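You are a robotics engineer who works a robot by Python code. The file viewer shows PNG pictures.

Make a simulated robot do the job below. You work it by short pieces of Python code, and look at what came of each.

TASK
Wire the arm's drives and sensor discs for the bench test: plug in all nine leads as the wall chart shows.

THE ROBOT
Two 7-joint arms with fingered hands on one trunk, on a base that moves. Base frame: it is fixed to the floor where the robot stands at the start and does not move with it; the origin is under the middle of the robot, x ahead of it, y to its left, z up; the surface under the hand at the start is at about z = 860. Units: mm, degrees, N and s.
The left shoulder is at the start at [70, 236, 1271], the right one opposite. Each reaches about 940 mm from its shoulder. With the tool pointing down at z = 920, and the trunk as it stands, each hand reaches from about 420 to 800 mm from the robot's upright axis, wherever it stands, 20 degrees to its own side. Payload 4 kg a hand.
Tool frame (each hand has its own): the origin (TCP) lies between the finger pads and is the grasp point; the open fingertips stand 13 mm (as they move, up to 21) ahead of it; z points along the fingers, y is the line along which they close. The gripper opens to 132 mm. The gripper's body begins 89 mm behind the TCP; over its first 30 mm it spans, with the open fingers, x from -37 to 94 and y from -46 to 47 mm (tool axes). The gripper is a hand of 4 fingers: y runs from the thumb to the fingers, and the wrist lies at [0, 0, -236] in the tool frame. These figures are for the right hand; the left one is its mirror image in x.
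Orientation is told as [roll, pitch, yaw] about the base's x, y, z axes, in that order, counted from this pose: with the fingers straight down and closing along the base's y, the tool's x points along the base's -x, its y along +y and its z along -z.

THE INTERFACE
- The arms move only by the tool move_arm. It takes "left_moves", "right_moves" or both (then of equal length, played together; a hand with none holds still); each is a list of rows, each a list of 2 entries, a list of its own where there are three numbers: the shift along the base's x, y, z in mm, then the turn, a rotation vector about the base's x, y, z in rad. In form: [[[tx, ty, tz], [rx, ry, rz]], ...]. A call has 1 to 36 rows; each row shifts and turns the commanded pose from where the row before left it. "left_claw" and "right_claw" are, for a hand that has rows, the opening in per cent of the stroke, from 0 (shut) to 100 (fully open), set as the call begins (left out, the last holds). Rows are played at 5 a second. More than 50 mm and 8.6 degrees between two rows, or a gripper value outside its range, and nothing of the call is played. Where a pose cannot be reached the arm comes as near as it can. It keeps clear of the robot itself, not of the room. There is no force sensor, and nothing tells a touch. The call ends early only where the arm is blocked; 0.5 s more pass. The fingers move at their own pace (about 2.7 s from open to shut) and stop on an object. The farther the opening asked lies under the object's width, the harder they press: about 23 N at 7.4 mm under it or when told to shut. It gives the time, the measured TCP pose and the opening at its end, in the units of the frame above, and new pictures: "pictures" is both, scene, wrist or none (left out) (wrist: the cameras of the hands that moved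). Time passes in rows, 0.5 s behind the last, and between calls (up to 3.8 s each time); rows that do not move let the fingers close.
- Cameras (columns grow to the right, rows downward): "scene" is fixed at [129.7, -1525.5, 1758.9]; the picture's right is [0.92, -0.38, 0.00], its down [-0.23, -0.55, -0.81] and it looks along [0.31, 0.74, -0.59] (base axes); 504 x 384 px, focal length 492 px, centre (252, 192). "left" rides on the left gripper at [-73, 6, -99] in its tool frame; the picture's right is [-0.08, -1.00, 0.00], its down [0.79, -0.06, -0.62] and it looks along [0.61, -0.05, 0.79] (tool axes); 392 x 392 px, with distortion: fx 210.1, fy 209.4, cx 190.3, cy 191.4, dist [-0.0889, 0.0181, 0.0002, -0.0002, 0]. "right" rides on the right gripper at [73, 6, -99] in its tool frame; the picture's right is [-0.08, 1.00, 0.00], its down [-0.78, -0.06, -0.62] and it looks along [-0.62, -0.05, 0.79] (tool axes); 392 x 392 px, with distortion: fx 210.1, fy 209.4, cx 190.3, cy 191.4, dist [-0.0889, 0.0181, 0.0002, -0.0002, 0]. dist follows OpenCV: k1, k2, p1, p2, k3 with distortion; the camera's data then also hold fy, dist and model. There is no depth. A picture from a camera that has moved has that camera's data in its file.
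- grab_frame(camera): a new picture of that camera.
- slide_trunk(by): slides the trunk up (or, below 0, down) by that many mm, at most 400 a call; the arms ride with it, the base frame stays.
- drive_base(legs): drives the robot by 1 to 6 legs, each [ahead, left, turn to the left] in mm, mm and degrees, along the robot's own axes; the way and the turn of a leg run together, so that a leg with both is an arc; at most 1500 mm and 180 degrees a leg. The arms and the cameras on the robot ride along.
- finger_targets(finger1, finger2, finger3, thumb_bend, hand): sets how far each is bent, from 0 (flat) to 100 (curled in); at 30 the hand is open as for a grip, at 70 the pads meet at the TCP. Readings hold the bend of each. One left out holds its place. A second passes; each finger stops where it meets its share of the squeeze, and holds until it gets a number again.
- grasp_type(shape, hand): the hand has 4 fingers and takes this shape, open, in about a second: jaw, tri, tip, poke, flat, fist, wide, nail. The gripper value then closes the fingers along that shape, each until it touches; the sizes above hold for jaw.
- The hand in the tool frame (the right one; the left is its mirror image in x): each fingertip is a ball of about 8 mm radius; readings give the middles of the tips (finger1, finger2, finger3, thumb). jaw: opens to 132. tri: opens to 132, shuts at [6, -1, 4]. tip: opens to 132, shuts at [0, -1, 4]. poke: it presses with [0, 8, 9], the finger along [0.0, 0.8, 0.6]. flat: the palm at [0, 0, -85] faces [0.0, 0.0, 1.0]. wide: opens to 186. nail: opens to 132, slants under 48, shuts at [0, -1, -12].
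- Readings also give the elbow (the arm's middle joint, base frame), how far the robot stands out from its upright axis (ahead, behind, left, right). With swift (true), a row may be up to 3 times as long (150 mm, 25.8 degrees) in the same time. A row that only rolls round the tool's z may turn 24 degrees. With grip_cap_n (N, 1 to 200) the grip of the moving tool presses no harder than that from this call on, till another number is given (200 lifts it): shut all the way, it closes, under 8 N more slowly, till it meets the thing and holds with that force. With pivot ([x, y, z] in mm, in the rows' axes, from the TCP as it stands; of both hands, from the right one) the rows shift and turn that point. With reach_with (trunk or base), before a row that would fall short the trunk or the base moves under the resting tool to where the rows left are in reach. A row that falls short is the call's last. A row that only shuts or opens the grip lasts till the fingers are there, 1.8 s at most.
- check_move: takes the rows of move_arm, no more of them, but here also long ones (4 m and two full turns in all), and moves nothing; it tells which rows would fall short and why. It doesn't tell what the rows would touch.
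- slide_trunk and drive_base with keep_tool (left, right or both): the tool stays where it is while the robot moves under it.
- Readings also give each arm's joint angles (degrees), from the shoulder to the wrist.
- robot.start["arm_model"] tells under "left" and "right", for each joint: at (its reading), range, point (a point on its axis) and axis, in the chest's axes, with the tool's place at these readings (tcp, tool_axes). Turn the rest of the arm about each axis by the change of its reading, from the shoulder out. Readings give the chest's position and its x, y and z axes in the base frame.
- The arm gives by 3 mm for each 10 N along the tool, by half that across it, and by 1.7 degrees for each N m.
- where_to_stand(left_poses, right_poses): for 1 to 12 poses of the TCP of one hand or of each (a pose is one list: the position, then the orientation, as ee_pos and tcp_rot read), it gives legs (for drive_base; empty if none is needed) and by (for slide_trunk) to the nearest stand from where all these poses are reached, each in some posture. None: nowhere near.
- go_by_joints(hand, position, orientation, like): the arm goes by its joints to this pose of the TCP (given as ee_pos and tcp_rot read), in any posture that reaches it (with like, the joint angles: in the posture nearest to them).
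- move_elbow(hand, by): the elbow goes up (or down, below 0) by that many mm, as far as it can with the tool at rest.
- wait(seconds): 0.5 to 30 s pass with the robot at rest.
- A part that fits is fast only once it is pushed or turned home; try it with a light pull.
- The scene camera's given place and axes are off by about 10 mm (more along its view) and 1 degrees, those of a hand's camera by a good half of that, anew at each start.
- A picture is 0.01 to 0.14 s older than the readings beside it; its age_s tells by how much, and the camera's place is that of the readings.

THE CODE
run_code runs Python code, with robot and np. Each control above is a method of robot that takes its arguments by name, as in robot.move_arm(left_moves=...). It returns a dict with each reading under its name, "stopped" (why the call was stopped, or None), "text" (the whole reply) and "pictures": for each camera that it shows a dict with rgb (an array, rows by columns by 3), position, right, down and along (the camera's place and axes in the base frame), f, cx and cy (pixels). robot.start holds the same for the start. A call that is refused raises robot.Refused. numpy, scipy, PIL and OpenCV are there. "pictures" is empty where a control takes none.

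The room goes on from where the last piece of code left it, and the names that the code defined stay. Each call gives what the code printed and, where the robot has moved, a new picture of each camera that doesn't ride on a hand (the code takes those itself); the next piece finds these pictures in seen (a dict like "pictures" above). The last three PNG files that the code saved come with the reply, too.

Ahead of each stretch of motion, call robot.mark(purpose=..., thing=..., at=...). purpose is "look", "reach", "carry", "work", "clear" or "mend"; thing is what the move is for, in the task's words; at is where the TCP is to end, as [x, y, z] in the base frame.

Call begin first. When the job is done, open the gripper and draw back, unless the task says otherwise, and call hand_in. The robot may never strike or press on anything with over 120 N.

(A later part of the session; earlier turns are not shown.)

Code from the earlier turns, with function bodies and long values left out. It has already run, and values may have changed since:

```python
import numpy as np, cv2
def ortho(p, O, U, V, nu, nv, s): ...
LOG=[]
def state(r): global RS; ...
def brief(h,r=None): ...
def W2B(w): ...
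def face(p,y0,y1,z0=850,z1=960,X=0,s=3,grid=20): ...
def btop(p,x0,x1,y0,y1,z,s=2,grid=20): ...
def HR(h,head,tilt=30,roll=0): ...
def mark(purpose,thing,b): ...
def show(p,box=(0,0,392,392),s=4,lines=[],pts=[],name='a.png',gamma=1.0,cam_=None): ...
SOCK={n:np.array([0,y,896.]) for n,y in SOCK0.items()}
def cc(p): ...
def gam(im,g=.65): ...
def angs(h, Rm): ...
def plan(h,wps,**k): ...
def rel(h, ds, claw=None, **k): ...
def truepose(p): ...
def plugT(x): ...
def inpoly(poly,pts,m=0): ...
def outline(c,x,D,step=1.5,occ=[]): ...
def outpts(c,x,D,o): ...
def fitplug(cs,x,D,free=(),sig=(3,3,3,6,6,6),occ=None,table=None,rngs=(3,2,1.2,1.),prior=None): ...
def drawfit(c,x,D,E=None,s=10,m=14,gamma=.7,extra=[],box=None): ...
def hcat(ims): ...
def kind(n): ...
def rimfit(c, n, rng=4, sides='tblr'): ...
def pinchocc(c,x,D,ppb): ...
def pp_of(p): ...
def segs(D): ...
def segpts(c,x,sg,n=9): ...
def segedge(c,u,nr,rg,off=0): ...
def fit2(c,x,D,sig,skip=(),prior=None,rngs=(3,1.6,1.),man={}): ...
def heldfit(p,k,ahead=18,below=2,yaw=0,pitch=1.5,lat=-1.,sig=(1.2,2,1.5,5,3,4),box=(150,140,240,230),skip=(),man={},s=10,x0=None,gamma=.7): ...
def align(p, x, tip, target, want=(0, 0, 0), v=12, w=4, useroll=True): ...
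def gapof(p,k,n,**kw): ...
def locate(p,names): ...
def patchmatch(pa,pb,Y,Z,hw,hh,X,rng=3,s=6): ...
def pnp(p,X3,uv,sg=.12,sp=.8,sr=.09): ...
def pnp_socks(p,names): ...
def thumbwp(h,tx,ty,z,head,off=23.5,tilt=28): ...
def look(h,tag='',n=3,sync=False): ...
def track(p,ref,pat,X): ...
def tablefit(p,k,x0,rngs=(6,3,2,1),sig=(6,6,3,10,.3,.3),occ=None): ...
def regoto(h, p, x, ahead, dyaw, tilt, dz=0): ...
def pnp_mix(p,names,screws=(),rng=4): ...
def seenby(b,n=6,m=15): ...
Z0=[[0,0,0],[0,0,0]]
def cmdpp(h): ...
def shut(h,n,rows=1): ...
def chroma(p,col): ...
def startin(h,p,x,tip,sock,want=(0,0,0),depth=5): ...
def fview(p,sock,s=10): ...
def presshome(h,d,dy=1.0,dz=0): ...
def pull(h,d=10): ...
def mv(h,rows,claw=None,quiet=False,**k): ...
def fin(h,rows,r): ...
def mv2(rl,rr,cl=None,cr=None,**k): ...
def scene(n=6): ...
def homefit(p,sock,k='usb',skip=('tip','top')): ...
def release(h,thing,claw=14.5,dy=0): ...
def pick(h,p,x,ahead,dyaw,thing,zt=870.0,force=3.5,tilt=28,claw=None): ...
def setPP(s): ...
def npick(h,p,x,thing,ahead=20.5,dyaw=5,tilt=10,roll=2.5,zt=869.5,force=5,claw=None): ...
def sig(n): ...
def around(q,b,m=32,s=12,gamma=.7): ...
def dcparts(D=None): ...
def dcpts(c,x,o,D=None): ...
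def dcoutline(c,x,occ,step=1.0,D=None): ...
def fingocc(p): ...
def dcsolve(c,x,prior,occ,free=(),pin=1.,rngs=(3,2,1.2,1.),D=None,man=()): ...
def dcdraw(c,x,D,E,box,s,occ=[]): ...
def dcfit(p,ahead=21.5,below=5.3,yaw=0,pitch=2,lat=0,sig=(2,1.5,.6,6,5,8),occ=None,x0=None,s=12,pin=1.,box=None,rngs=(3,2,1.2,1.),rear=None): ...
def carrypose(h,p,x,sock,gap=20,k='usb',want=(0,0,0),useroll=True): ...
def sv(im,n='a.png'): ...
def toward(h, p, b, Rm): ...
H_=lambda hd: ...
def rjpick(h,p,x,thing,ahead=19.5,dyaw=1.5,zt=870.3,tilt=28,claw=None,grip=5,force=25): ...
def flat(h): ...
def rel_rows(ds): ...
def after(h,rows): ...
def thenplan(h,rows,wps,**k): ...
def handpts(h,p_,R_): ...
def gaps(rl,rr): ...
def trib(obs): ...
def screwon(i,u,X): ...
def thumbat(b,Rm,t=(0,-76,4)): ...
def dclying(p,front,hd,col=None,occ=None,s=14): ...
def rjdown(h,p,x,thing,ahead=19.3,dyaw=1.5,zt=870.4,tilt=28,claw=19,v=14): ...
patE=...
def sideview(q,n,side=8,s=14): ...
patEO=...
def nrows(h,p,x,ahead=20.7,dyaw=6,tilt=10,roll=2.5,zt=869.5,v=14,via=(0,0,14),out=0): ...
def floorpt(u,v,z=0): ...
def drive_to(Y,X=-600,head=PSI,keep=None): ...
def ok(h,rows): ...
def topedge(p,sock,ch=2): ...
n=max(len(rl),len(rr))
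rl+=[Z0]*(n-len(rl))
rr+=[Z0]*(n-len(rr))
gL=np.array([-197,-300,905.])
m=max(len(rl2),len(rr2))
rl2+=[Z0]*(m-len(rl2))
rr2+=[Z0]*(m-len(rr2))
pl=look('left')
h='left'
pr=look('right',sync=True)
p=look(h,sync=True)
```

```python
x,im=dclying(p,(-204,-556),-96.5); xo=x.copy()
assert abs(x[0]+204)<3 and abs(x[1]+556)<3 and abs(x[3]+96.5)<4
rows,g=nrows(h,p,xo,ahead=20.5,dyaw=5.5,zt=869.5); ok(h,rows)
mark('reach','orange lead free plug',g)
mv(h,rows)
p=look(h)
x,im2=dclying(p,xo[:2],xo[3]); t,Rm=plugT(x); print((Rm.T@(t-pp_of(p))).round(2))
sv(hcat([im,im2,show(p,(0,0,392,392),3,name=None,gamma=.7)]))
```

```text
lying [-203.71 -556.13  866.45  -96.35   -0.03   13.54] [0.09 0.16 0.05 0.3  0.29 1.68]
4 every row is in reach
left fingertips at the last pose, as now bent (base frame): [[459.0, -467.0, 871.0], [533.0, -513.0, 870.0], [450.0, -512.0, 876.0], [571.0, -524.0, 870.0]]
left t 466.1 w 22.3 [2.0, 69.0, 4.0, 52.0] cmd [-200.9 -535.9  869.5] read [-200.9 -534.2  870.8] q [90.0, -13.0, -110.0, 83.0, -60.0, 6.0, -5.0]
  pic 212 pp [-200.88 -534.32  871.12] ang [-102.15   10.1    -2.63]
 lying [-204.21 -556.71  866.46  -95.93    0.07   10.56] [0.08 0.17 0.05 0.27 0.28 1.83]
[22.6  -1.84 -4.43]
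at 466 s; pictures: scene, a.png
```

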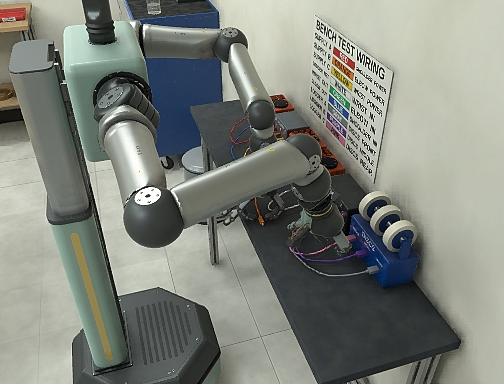

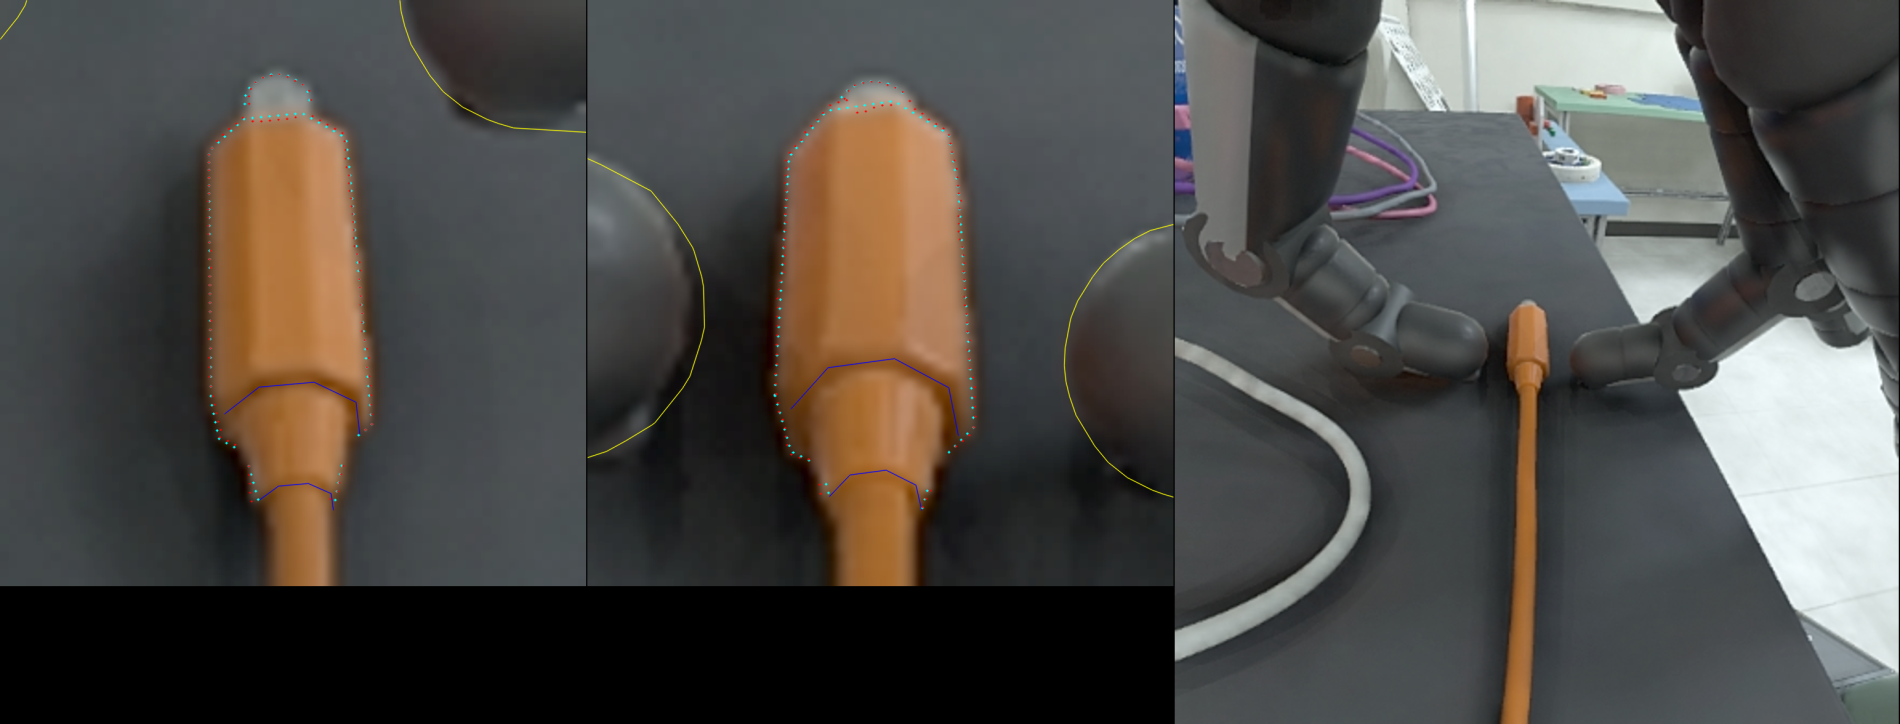

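```python
rel(h,[(-.7,-2.0,-.9),(0,0,0)])
p=look(h)
x,im2=dclying(p,xo[:2],xo[3]); t,Rm=plugT(x); o=Rm.T@(t-pp_of(p)); print(o.round(2))
sv(im2)
assert 19<o[0]<21.7 and pp_of(p)[2]<870.6
shut(h,5); print(RS['left_bend'],RS['left_grip_width'])
assert 4<RS['left_grip_width']<10
mark('carry','orange lead plug to ELBOW POWER',SOCK['EL_P']+[-50,3,4])
rel(h,[(0,0,4),(0,0,4.5)])
shut(h,20); flat(h)
p=look(h)
x,tip,im=dcfit(p,ahead=20.7,below=4.7,yaw=3,pitch=2.5,lat=0)
sv(hcat([im,show(p,(0,0,392,392),3,name=None,gamma=.7)]))
```

```text
left t 466.6 w 22.4 [2.0, 69.0, 4.0, 52.0] cmd [-201.6 -537.9  868.6] read [-202.2 -536.9  870.8] q [90.0, -14.0, -110.0, 83.0, -60.0, 6.0, -5.0]
  pic 213 pp [-201.85 -536.87  870.15] ang [-102.13   10.12   -2.54]
 lying [-203.5  -557.29  866.45  -95.45    0.02  -15.84] [0.08 0.18 0.05 0.29 0.28 1.84]
[20.48  1.3  -3.48]
left t 468.1 w 6.8 [9.0, 74.0, 8.0, 89.0] cmd [-201.6 -537.9  868.6] read [-202.3 -536.8  869.4] q [90.0, -14.0, -110.0, 82.0, -60.0, 6.0, -5.0]
[9.0, 74.0, 8.0, 89.0] 6.8
left t 469.0 w 6.7 [21.0, 74.0, 12.0, 89.0] cmd [-201.6 -537.9  877.1] read [-201.4 -537.6  877.9] q [91.0, -14.0, -109.0, 83.0, -61.0, 6.0, -4.0]
left t 469.7 w 5.3 [23.0, 74.0, 14.0, 90.0] cmd [-201.6 -537.9  877.1] read [-201.5 -537.8  877.9] q [91.0, -14.0, -109.0, 83.0, -61.0, 6.0, -4.0]
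[2.0, 74.0, 2.0, 90.0]
  pic 214 pp [-201.4  -537.51  877.6 ] ang [-102.17   10.12   -2.57]
 plug [-204.27 -557.3   874.24  -99.6     3.22] sd [0.12 0.55 0.36 0.28 0.75] | ahead,lat,up [19.77  0.46 -4.48] yaw 2.6 tip [-205.72 -565.86  874.73]
at 471 s; pictures: scene, a.png
```

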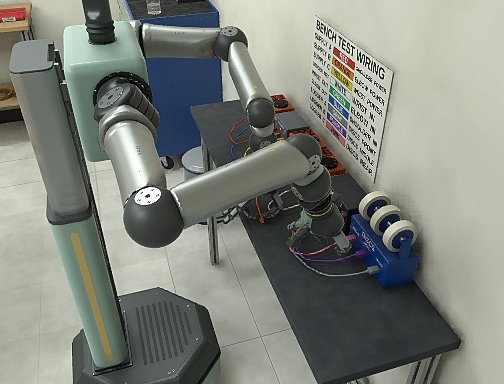

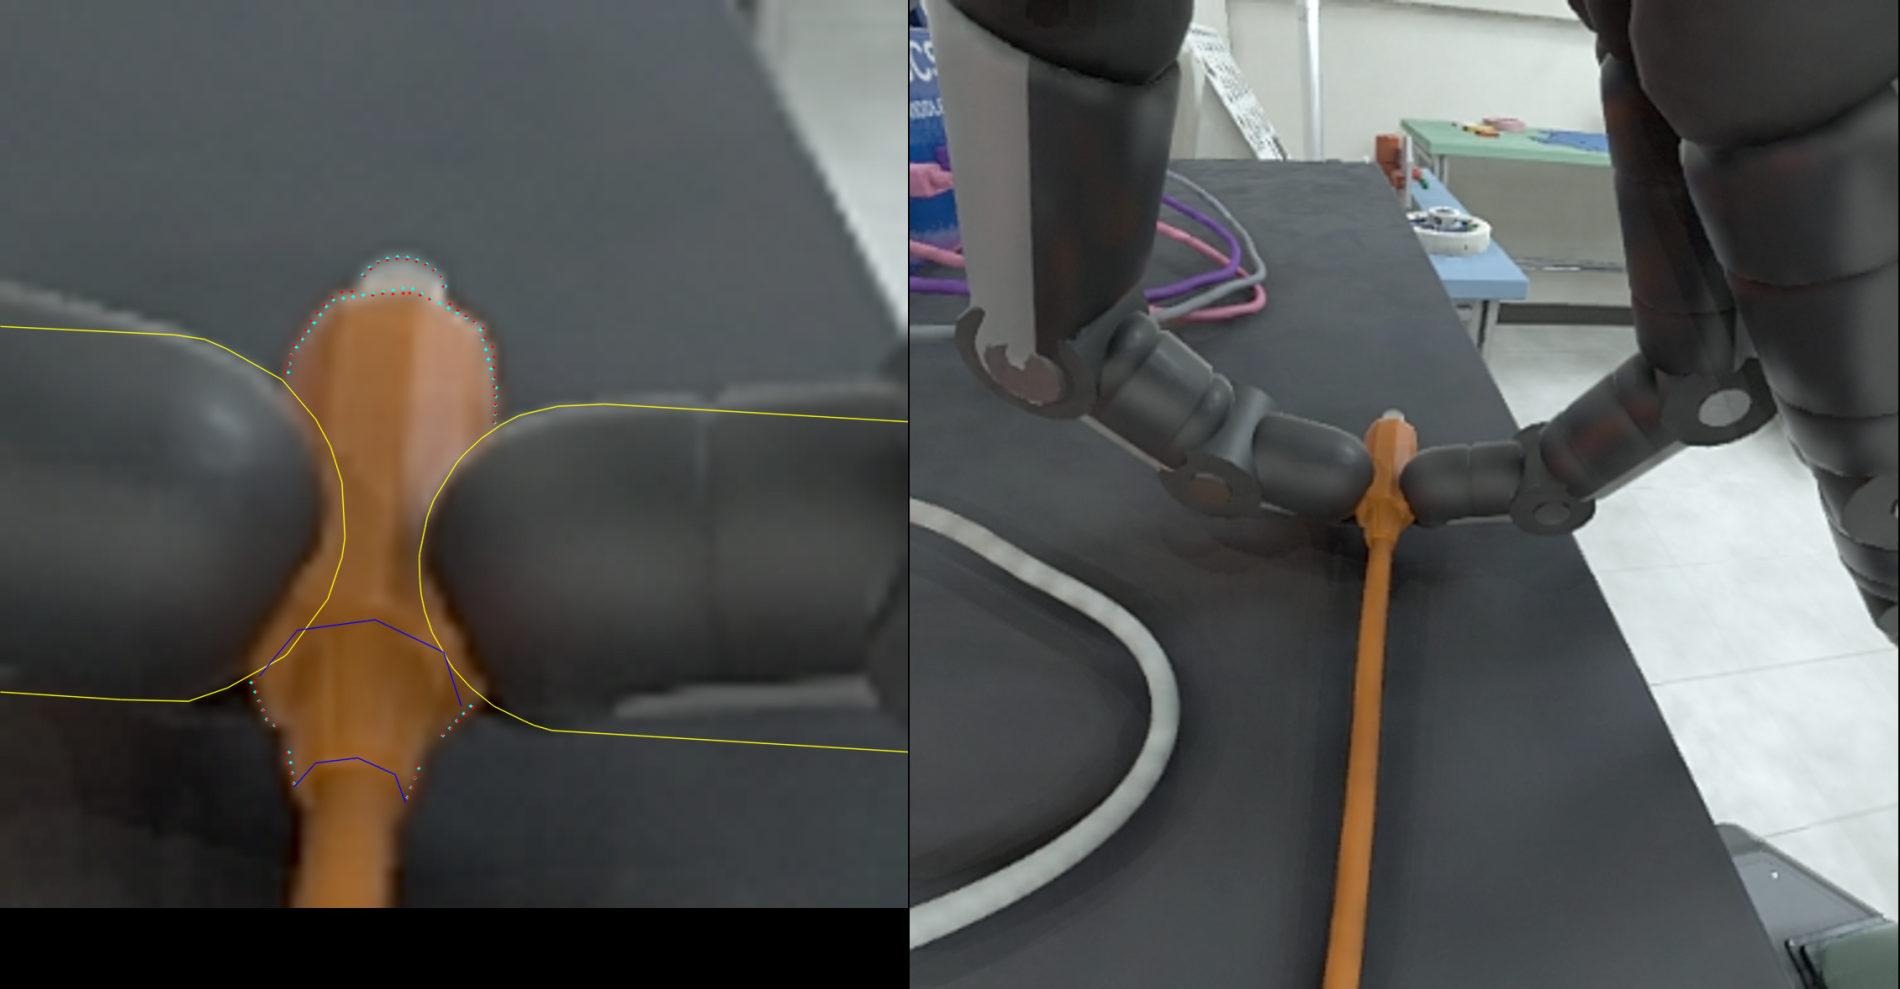

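```python
tp,Rt=truepose(p); c=cc(p); ims=[]
for xx in (-8.5,0):
    O=tp+Rt@[xx,-10,-45]; im=ortho(c,O,Rt[:,1],Rt[:,2],80,55,11); im=gam(im,.6).copy()
    for yy in range(-10,71,5):
        for zz in range(-45,11,5):
            cv2.circle(im,(int((yy+10)*11),int((zz+45)*11)),1,(0,255,255),-1)
        if yy%10==0: cv2.putText(im,str(yy),(int((yy+10)*11),14),0,.5,(255,255,0))
    for zz in range(-40,11,10): cv2.putText(im,str(zz),(2,int((zz+45)*11)),0,.5,(255,255,0))
    ims.append(im)
sv(hcat(ims)); print(p['tips'])
```

```text
[[-23.2  99.8  -9.9]
 [ -0.5   9.1 -11.4]
 [ 22.8 101.1 -10.2]
 [  0.1 -13.  -12.6]]
at 471 s; pictures: a.png
```

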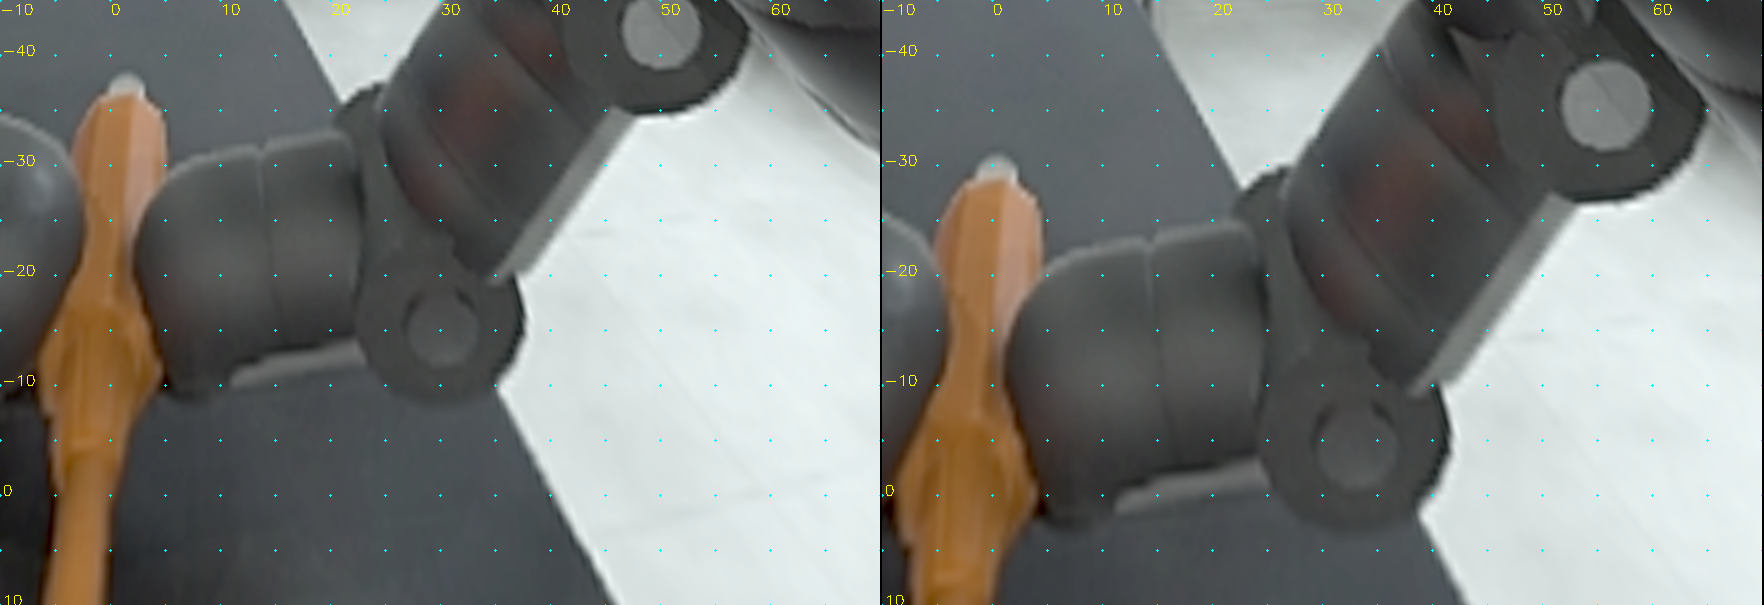

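```python
xx=-10.5; O=tp+Rt@[xx,-80,-60]; im=gam(ortho(c,O,Rt[:,1],Rt[:,2],90,65,14),.6).copy()
for yy in range(-80,11,5):
    for zz in range(-60,6,5): cv2.circle(im,(int((yy+80)*14),int((zz+60)*14)),1,(0,255,255),-1)
    if yy%10==0: cv2.putText(im,str(yy),(int((yy+80)*14),14),0,.5,(255,255,0))
for zz in range(-50,6,10): cv2.putText(im,str(zz),(2,int((zz+60)*14)),0,.5,(255,255,0))
sv(im)
```

```text
at 471 s; pictures: a.png
```

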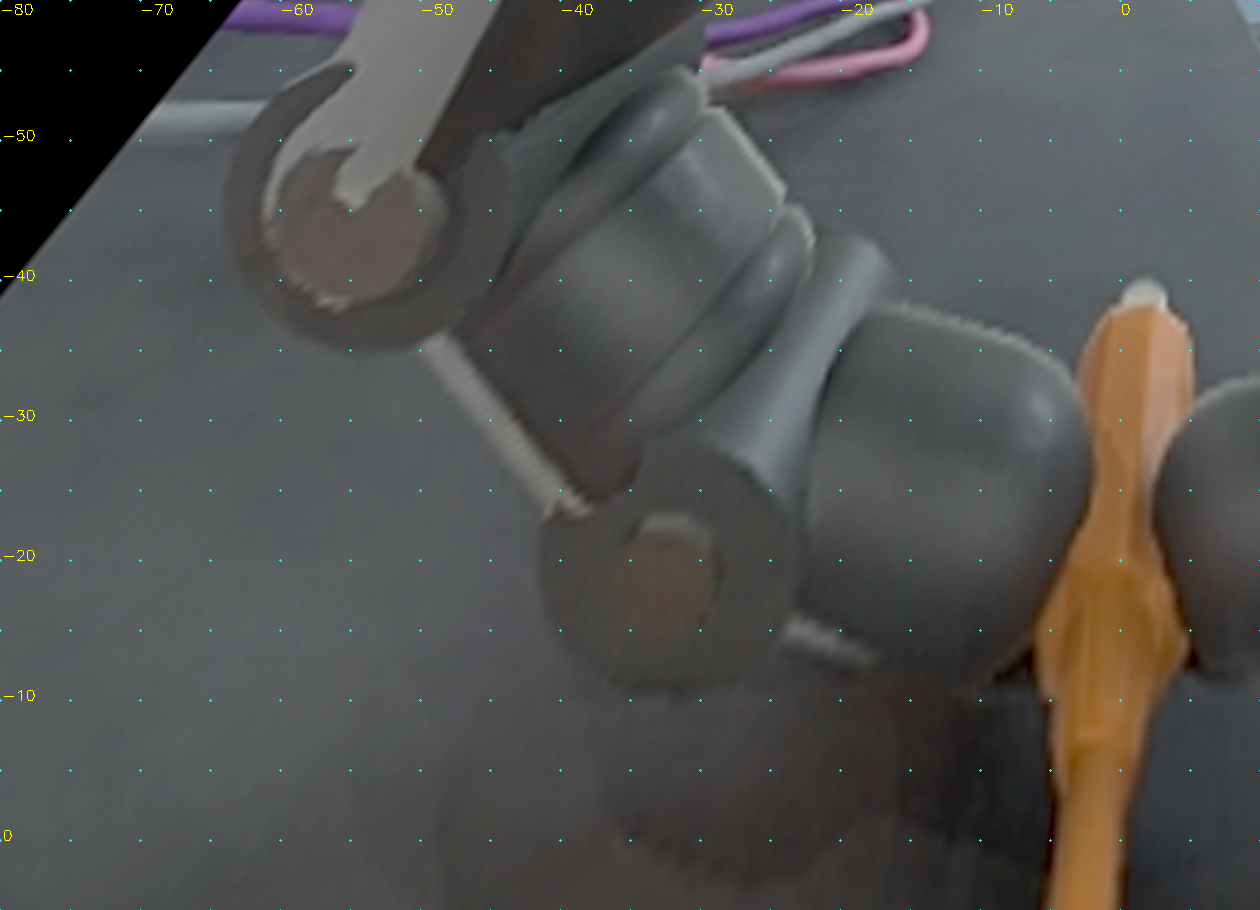

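```python
b,R2=carrypose(h,p,x,'EL_P',20,'dc',want=(-3.2,2.5,-11.4)); print(b.round(1),angs(h,R2).round(1))
b,R2=toward(h,p,b,R2)
wps=[(np.array([-207,-505,920.]),HR(h,-92,10,-3.5)),(np.array([-195,-405,945.]),HR(h,-62,10,-6)),(np.array([-155,-295,942.]),HR(h,-28,10,-10)),(b+[-32,-1,14],HR(h,-10,9,-13.5)),(b,R2)]
rows=plan(h,wps,v=29); ok(h,rows); gaps(rows,[])
tp2,Rt2=after(h,rows)
for nm,t in dict(f3=[23,101,-10],f1=[-23,101,-10],f3mid=[23,80,-45],thumbMCP=[10.5,-54,-45]).items(): print(nm,(W2B(tp2+Rt2@np.array(t,float))+[28.7,0,0]).round(1))
```

```text
[ -51.8 -255.   903.4] [ -6.3  10.  -14. ]
16 every row is in reach
left fingertips at the last pose, as now bent (base frame): [[682.0, -344.0, 922.0], [721.0, -260.0, 906.0], [727.0, -351.0, 930.0], [724.0, -239.0, 902.0]]
gaps [152, 158, 173, 194, 219, 244, 262, 269, 277, 289, 303, 318, 331, 347, 364, 370, 373]
f3 [ -10.7 -356.   929.4]
f1 [ -56.  -353.1  921.8]
f3mid [ -13.6 -326.8  957.8]
thumbMCP [ -12.3 -196.7  923.5]
at 471 s; pictures: scene
```

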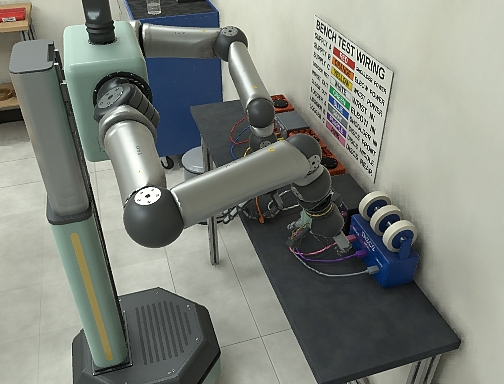

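```python
mark('carry','orange lead plug to ELBOW POWER',b)
mv(h,rows)
p=look(h)
pnp_mix(p,['EL_P'],screws=('eL',))
x,tip,im=dcfit(p,ahead=20,below=4.6,yaw=2.7,pitch=2.5,lat=-.5,sig=(2,1.5,.3,6,3,8))
sv(hcat([im,show(p,(0,0,392,392),3,name=None,gamma=.7)])); sv(face(cc(p),-310,-210,855,955,X=-3.2,s=10,grid=5),'b.png')
print(patEO, patE)
```

```text
left t 475.0 w 101.6 [2.0, 74.0, 3.0, 90.0] cmd [ -52.  -255.4  902.9] read [ -53.5 -255.6  903.5] q [86.0, 35.0, -98.0, 102.0, -63.0, -8.0, 60.0]
  pic 215 pp [ -52.53 -255.35  903.53] ang [ -6.     9.81 -13.64]
  pnp {'EL_P': [-0.04, 0.02]} sd [0.72 0.21 0.42] pp [ -52.28 -256.15  904.17]
 plug [ -32.3  -257.44  900.77   -2.59    3.46] sd [0.33 0.11 0.24 0.28 0.55] | ahead,lat,up [19.78 -0.39 -4.6 ] yaw 3.4 tip [ -23.62 -257.84  901.29]
[(-293, 920.5, 15, 7), (-270, 938, 18, 9), (-305, 938, 18, 9), (-188.8, 900.2, 6, 6), (-152.8, 900.2, 6, 6), (-207, 867.8, 5, 5), (-375.8, 867.8, 5, 5)] [(-329, 920.5, 9, 7), (-301, 920.5, 8, 7), (-310, 938, 18, 9), (-257, 900.2, 6, 6), (-464, 920.5, 9, 7), (-240.7, 867.8, 5, 5), (-375.8, 867.8, 5, 5)]
at 475 s; pictures: scene, a.png, b.png
```

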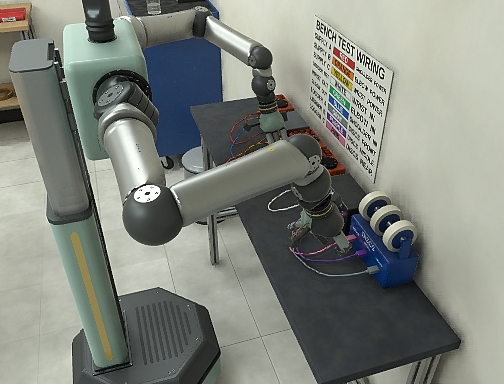

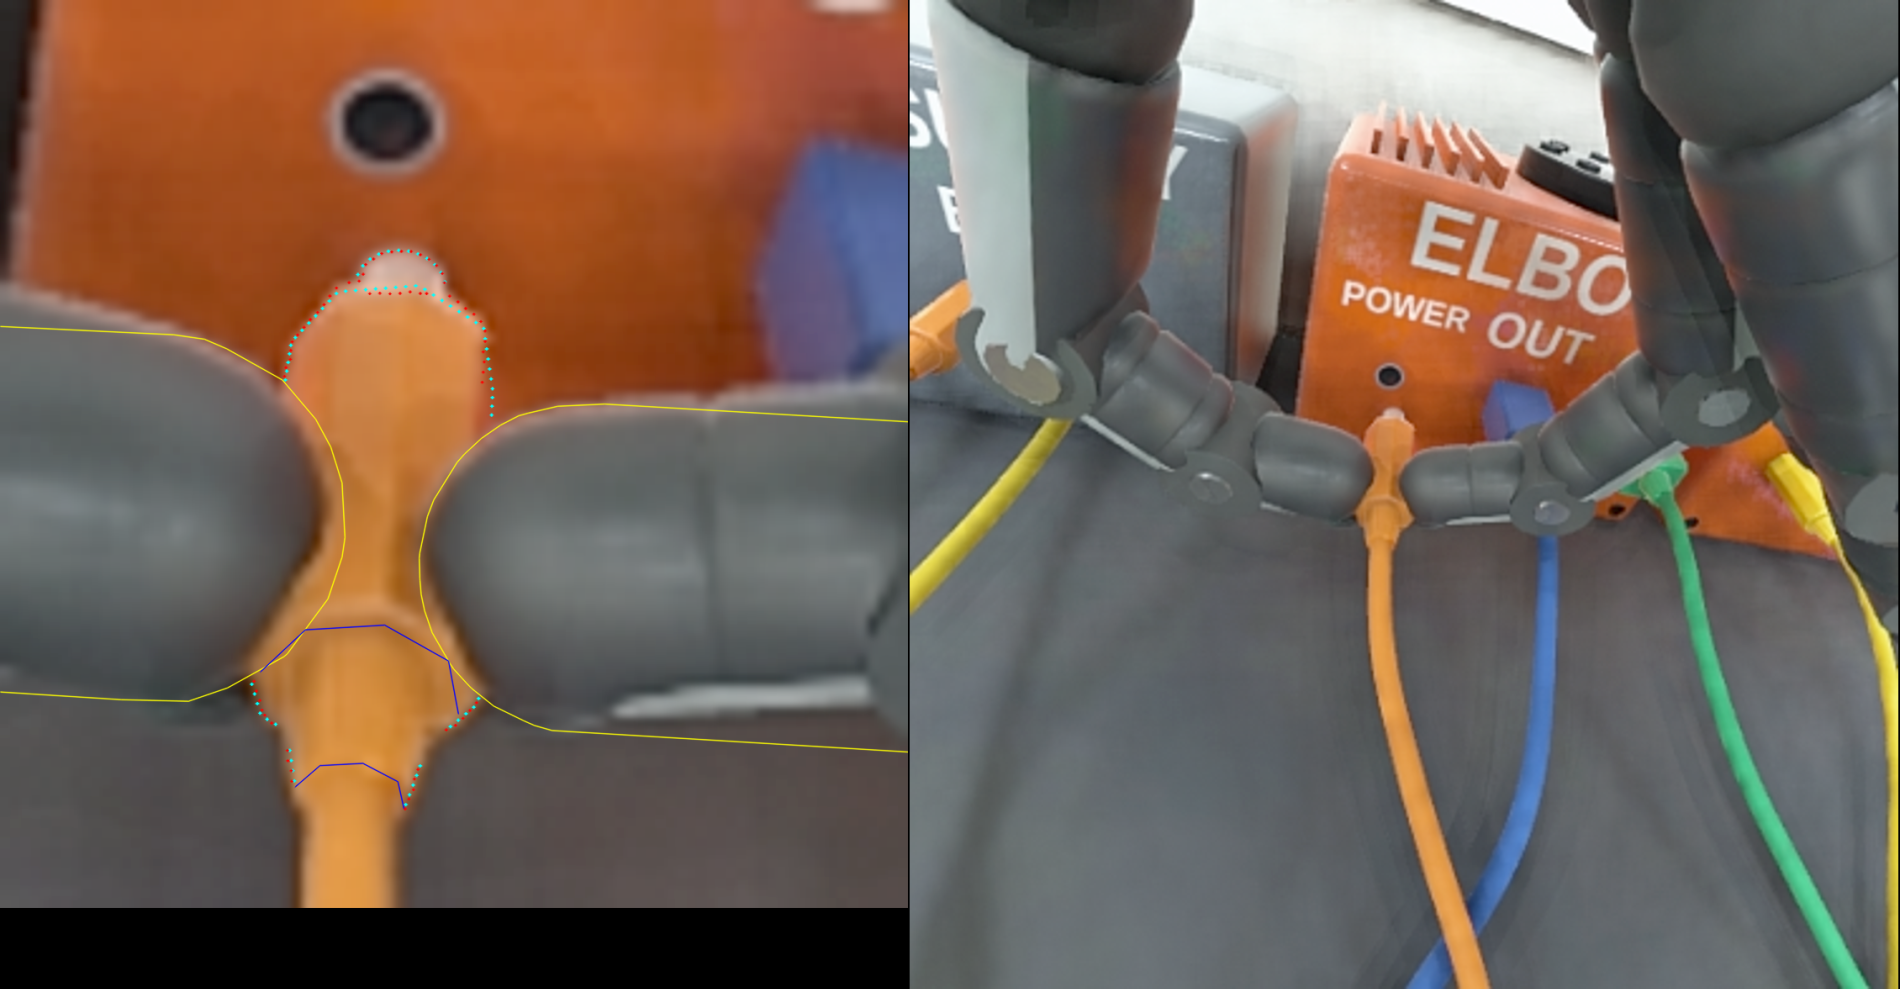

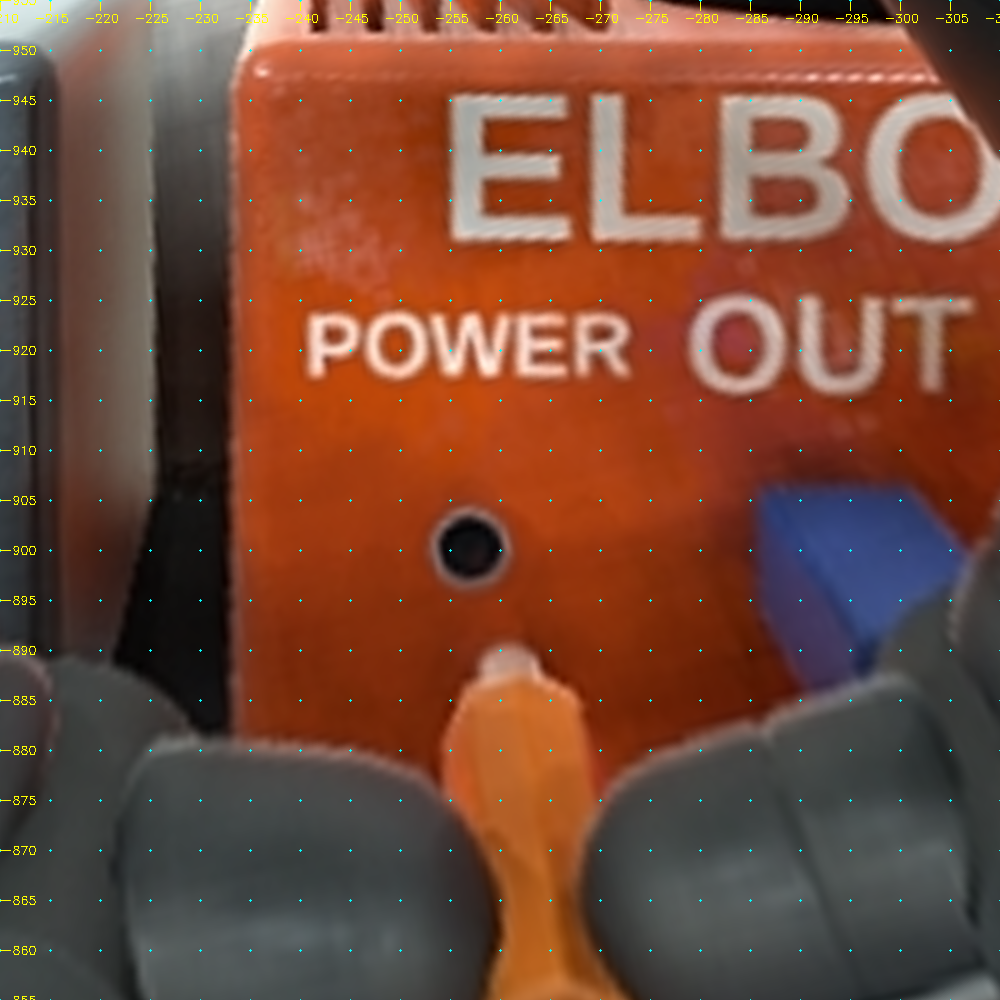

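```python
prefE=p
patP=[(-248,920.5,8,6),(-265,920.5,9,6),(-286,920.5,8,7),(-299,920.5,8,7),(-263,938,10,8),(-284,938,11,8)]
mark('work','orange lead plug into ELBOW POWER',SOCK['EL_P']+[-20,2,4])
startin(h,p,x,tip,'EL_P',want=(-3.2,2.8,0),depth=4)
p=look(h); track(p,prefE,patP,-3.18)
x2,tip2,im=dcfit(p,ahead=19.8,below=4.6,yaw=3,pitch=3,lat=-.4,sig=(2,1.5,.25,6,3,8),pin=0)
sv(hcat([im,fview(p,'EL_P',12)])); sv(show(p,(0,0,392,392),3,name=None,gamma=.7),'b.png')
```

```text
tip shift [16.39  0.79 -1.11] turn [ 0.03  0.66 -0.61]
left t 477.0 w 101.9 [1.0, 74.0, 3.0, 90.0] cmd [ -27.5 -254.3  902.1] read [ -30.  -254.5  903. ] q [87.0, 33.0, -100.0, 96.0, -63.0, -4.0, 56.0]
  pic 216 pp [ -30.01 -254.28  902.41] ang [ -6.54   9.   -13.51]
  tracked 5 rms 0.05 pp [ -29.98 -254.39  903.56]
 plug [ -10.27 -256.18  900.72   -3.79    5.04] sd [0.29 0.11 0.24 0.3  0.72] | ahead,lat,up [19.46 -0.48 -4.57] yaw 2.7 tip [  -1.62 -256.75  901.48]
at 477 s; pictures: scene, a.png, b.png
```

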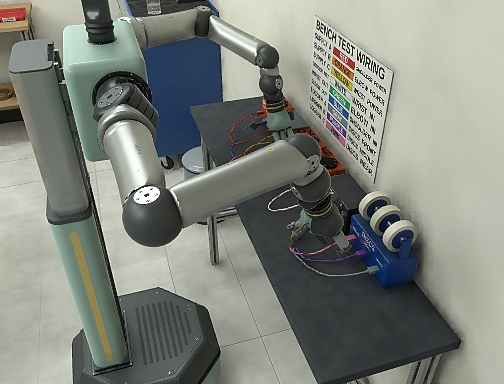

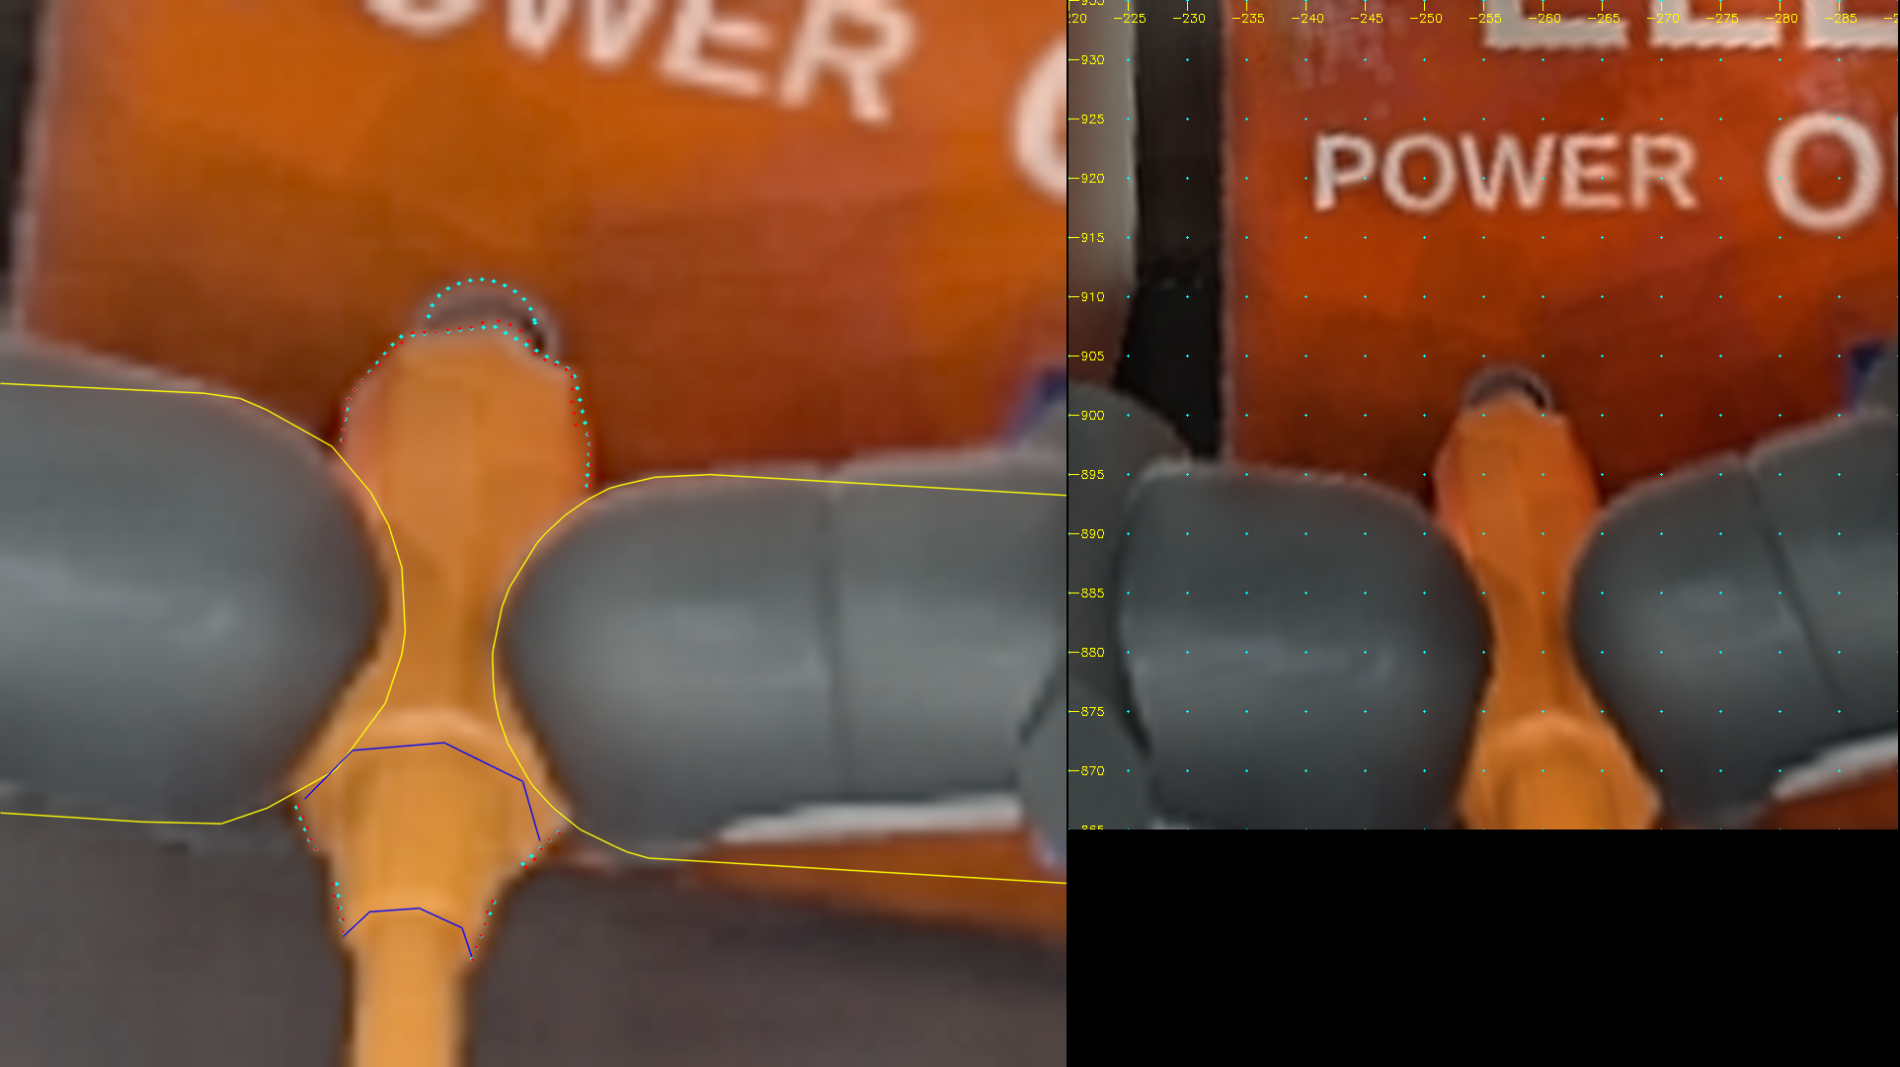

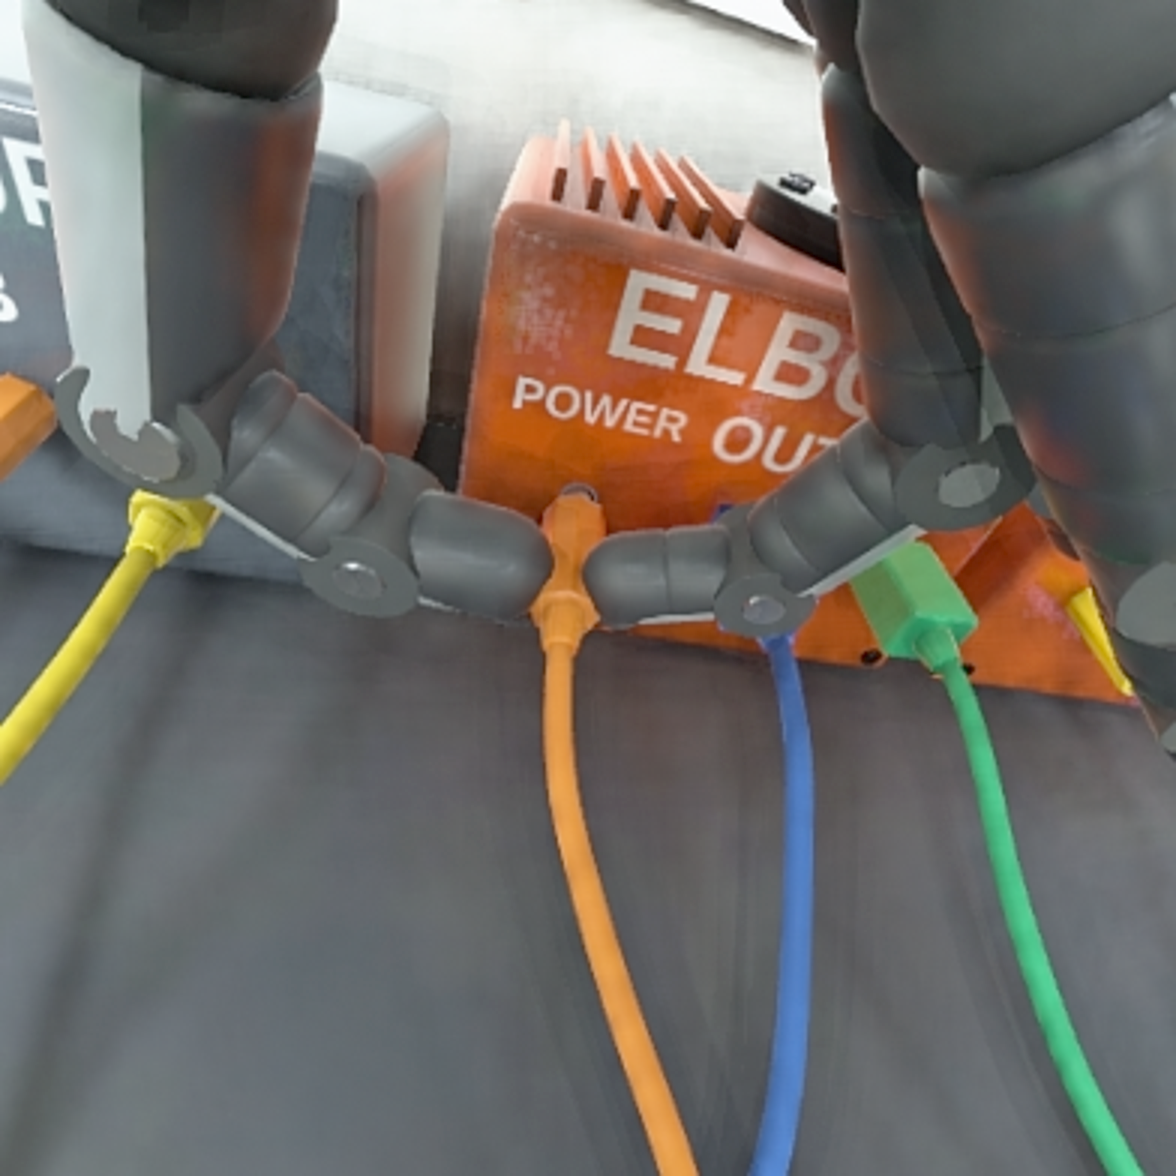

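```python
rel(h,[(2.15,-.1,.4,0,0,-.4)]*3+[(1.5,0,.5),(1.5,0,-1),(1.2,0,.5),(1,0,0),(0,0,0)])
p=look(h); track(p,prefE,patP,-3.18)
x2,tip2,im=dcfit(p,x0=[-3.8,-257.05,900.2,-2,3,0],sig=(2,1.5,.25,6,3,8),pin=0)
sv(hcat([im,fview(p,'EL_P',12)]))
```

```text
left t 478.6 w 102.1 [1.0, 74.0, 2.0, 90.0] cmd [ -15.8 -254.6  903.3] read [ -23.1 -254.7  903.5] q [87.0, 32.0, -100.0, 93.0, -63.0, -2.0, 54.0]
  pic 217 pp [ -23.09 -254.57  903.48] ang [ -7.58   8.94 -13.61]
  tracked 5 rms 0.03 pp [ -23.07 -254.88  904.55]
 plug [  -3.55 -256.71  900.45   -3.27    3.68] sd [0.28 0.12 0.23 0.31 0.68] | ahead,lat,up [19.29 -0.71 -5.35] yaw 4.3 tip [   5.12 -257.2   901.  ]
at 479 s; pictures: scene, a.png
```

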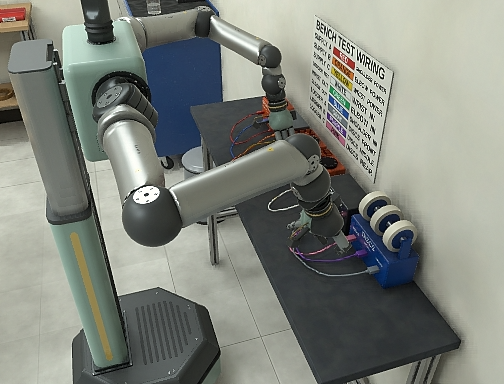

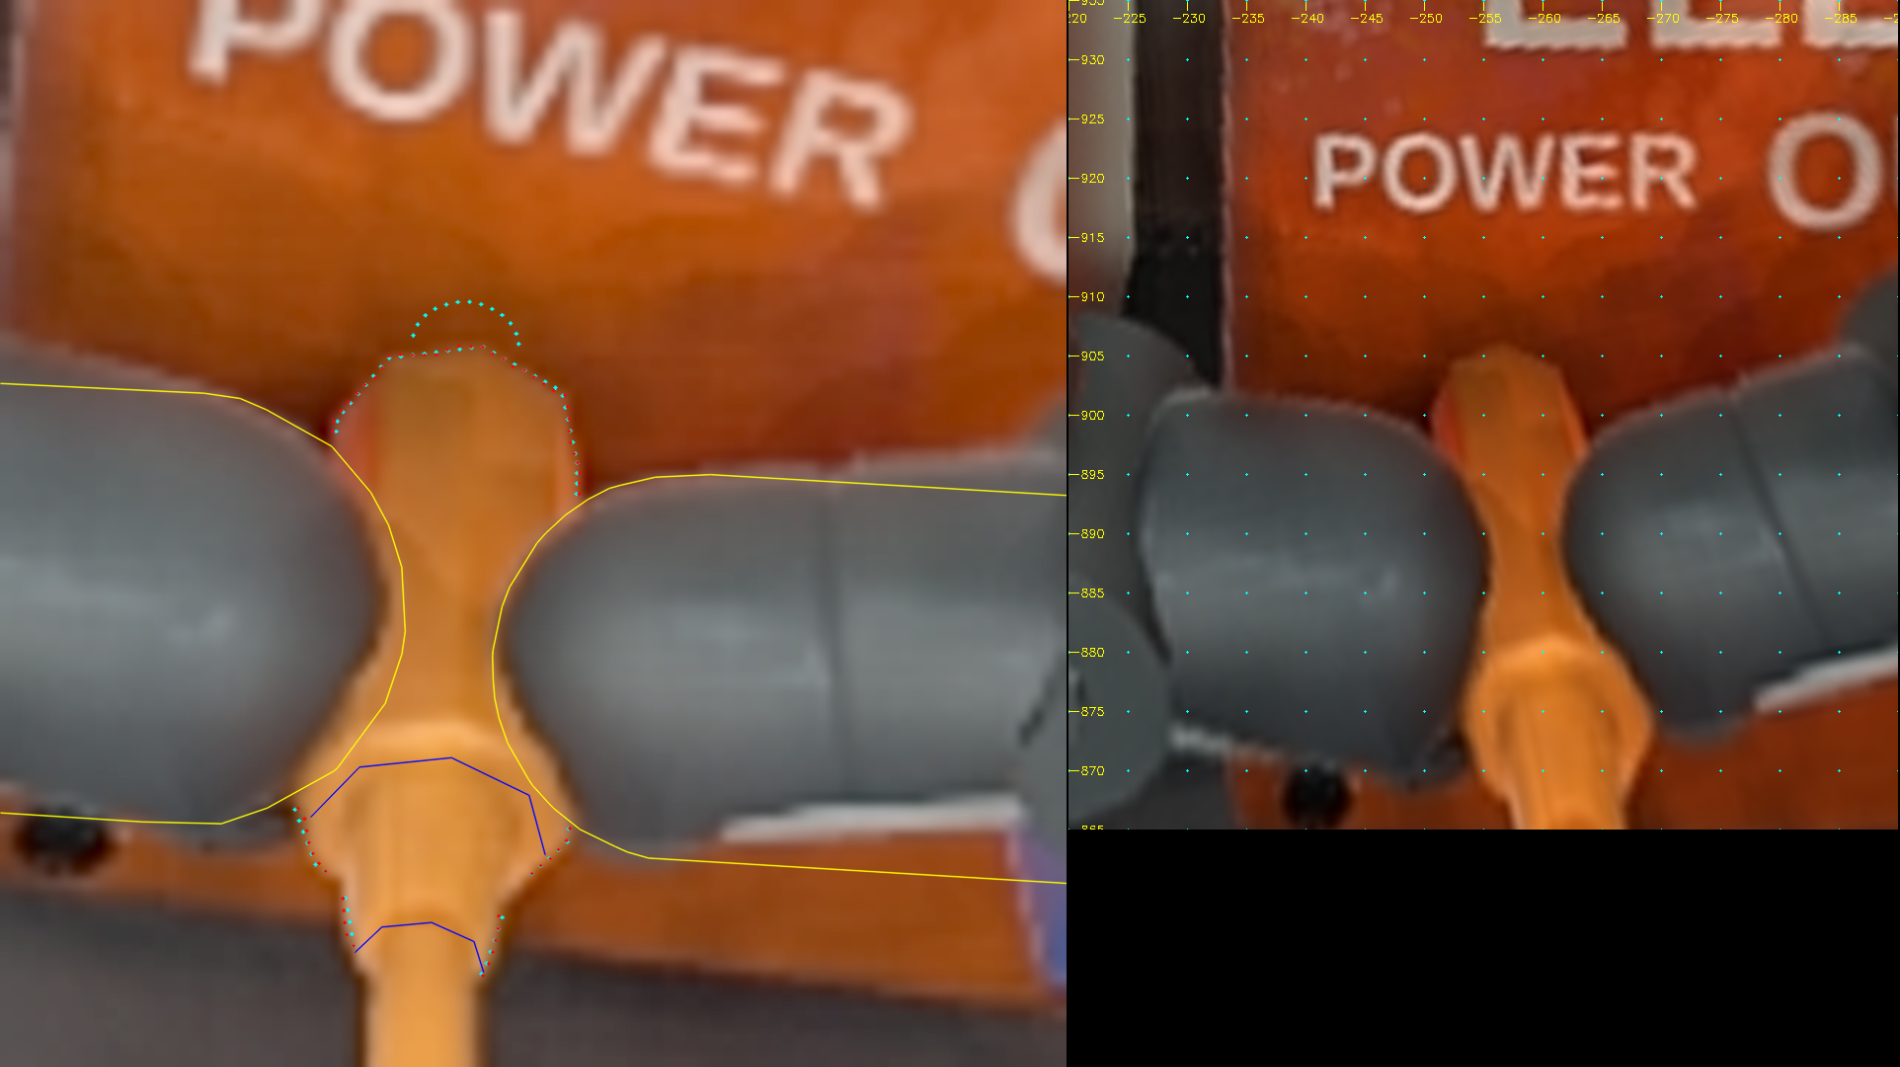

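```python
mark('work','light pull on the orange plug in ELBOW POWER',cmdpp(h)+[-11.5,0,0])
pull(h,11.6)
p=look(h); track(p,prefE,patP,-3.18)
x2,tip2,im=dcfit(p,x0=[-3.8,-257.05,900.2,-2,3,0],sig=(2,1.5,.25,6,3,8),pin=0)
sv(hcat([im,fview(p,'EL_P',12)]))
```

```text
left t 479.6 w 102.1 [1.0, 74.0, 2.0, 89.0] cmd [ -27.4 -255.6  903.3] read [ -24.9 -255.1  903.6] q [87.0, 32.0, -99.0, 95.0, -63.0, -3.0, 55.0]
  pic 218 pp [ -25.18 -254.96  903.68] ang [ -7.37   9.42 -13.63]
  tracked 5 rms 0.04 pp [ -24.32 -255.51  904.76]
 plug [  -3.73 -256.73  900.54   -2.13    3.92] sd [0.29 0.11 0.23 0.31 0.65] | ahead,lat,up [20.28 -0.46 -5.61] yaw 5.2 tip [   4.94 -257.05  901.14]
at 480 s; pictures: scene, a.png
```

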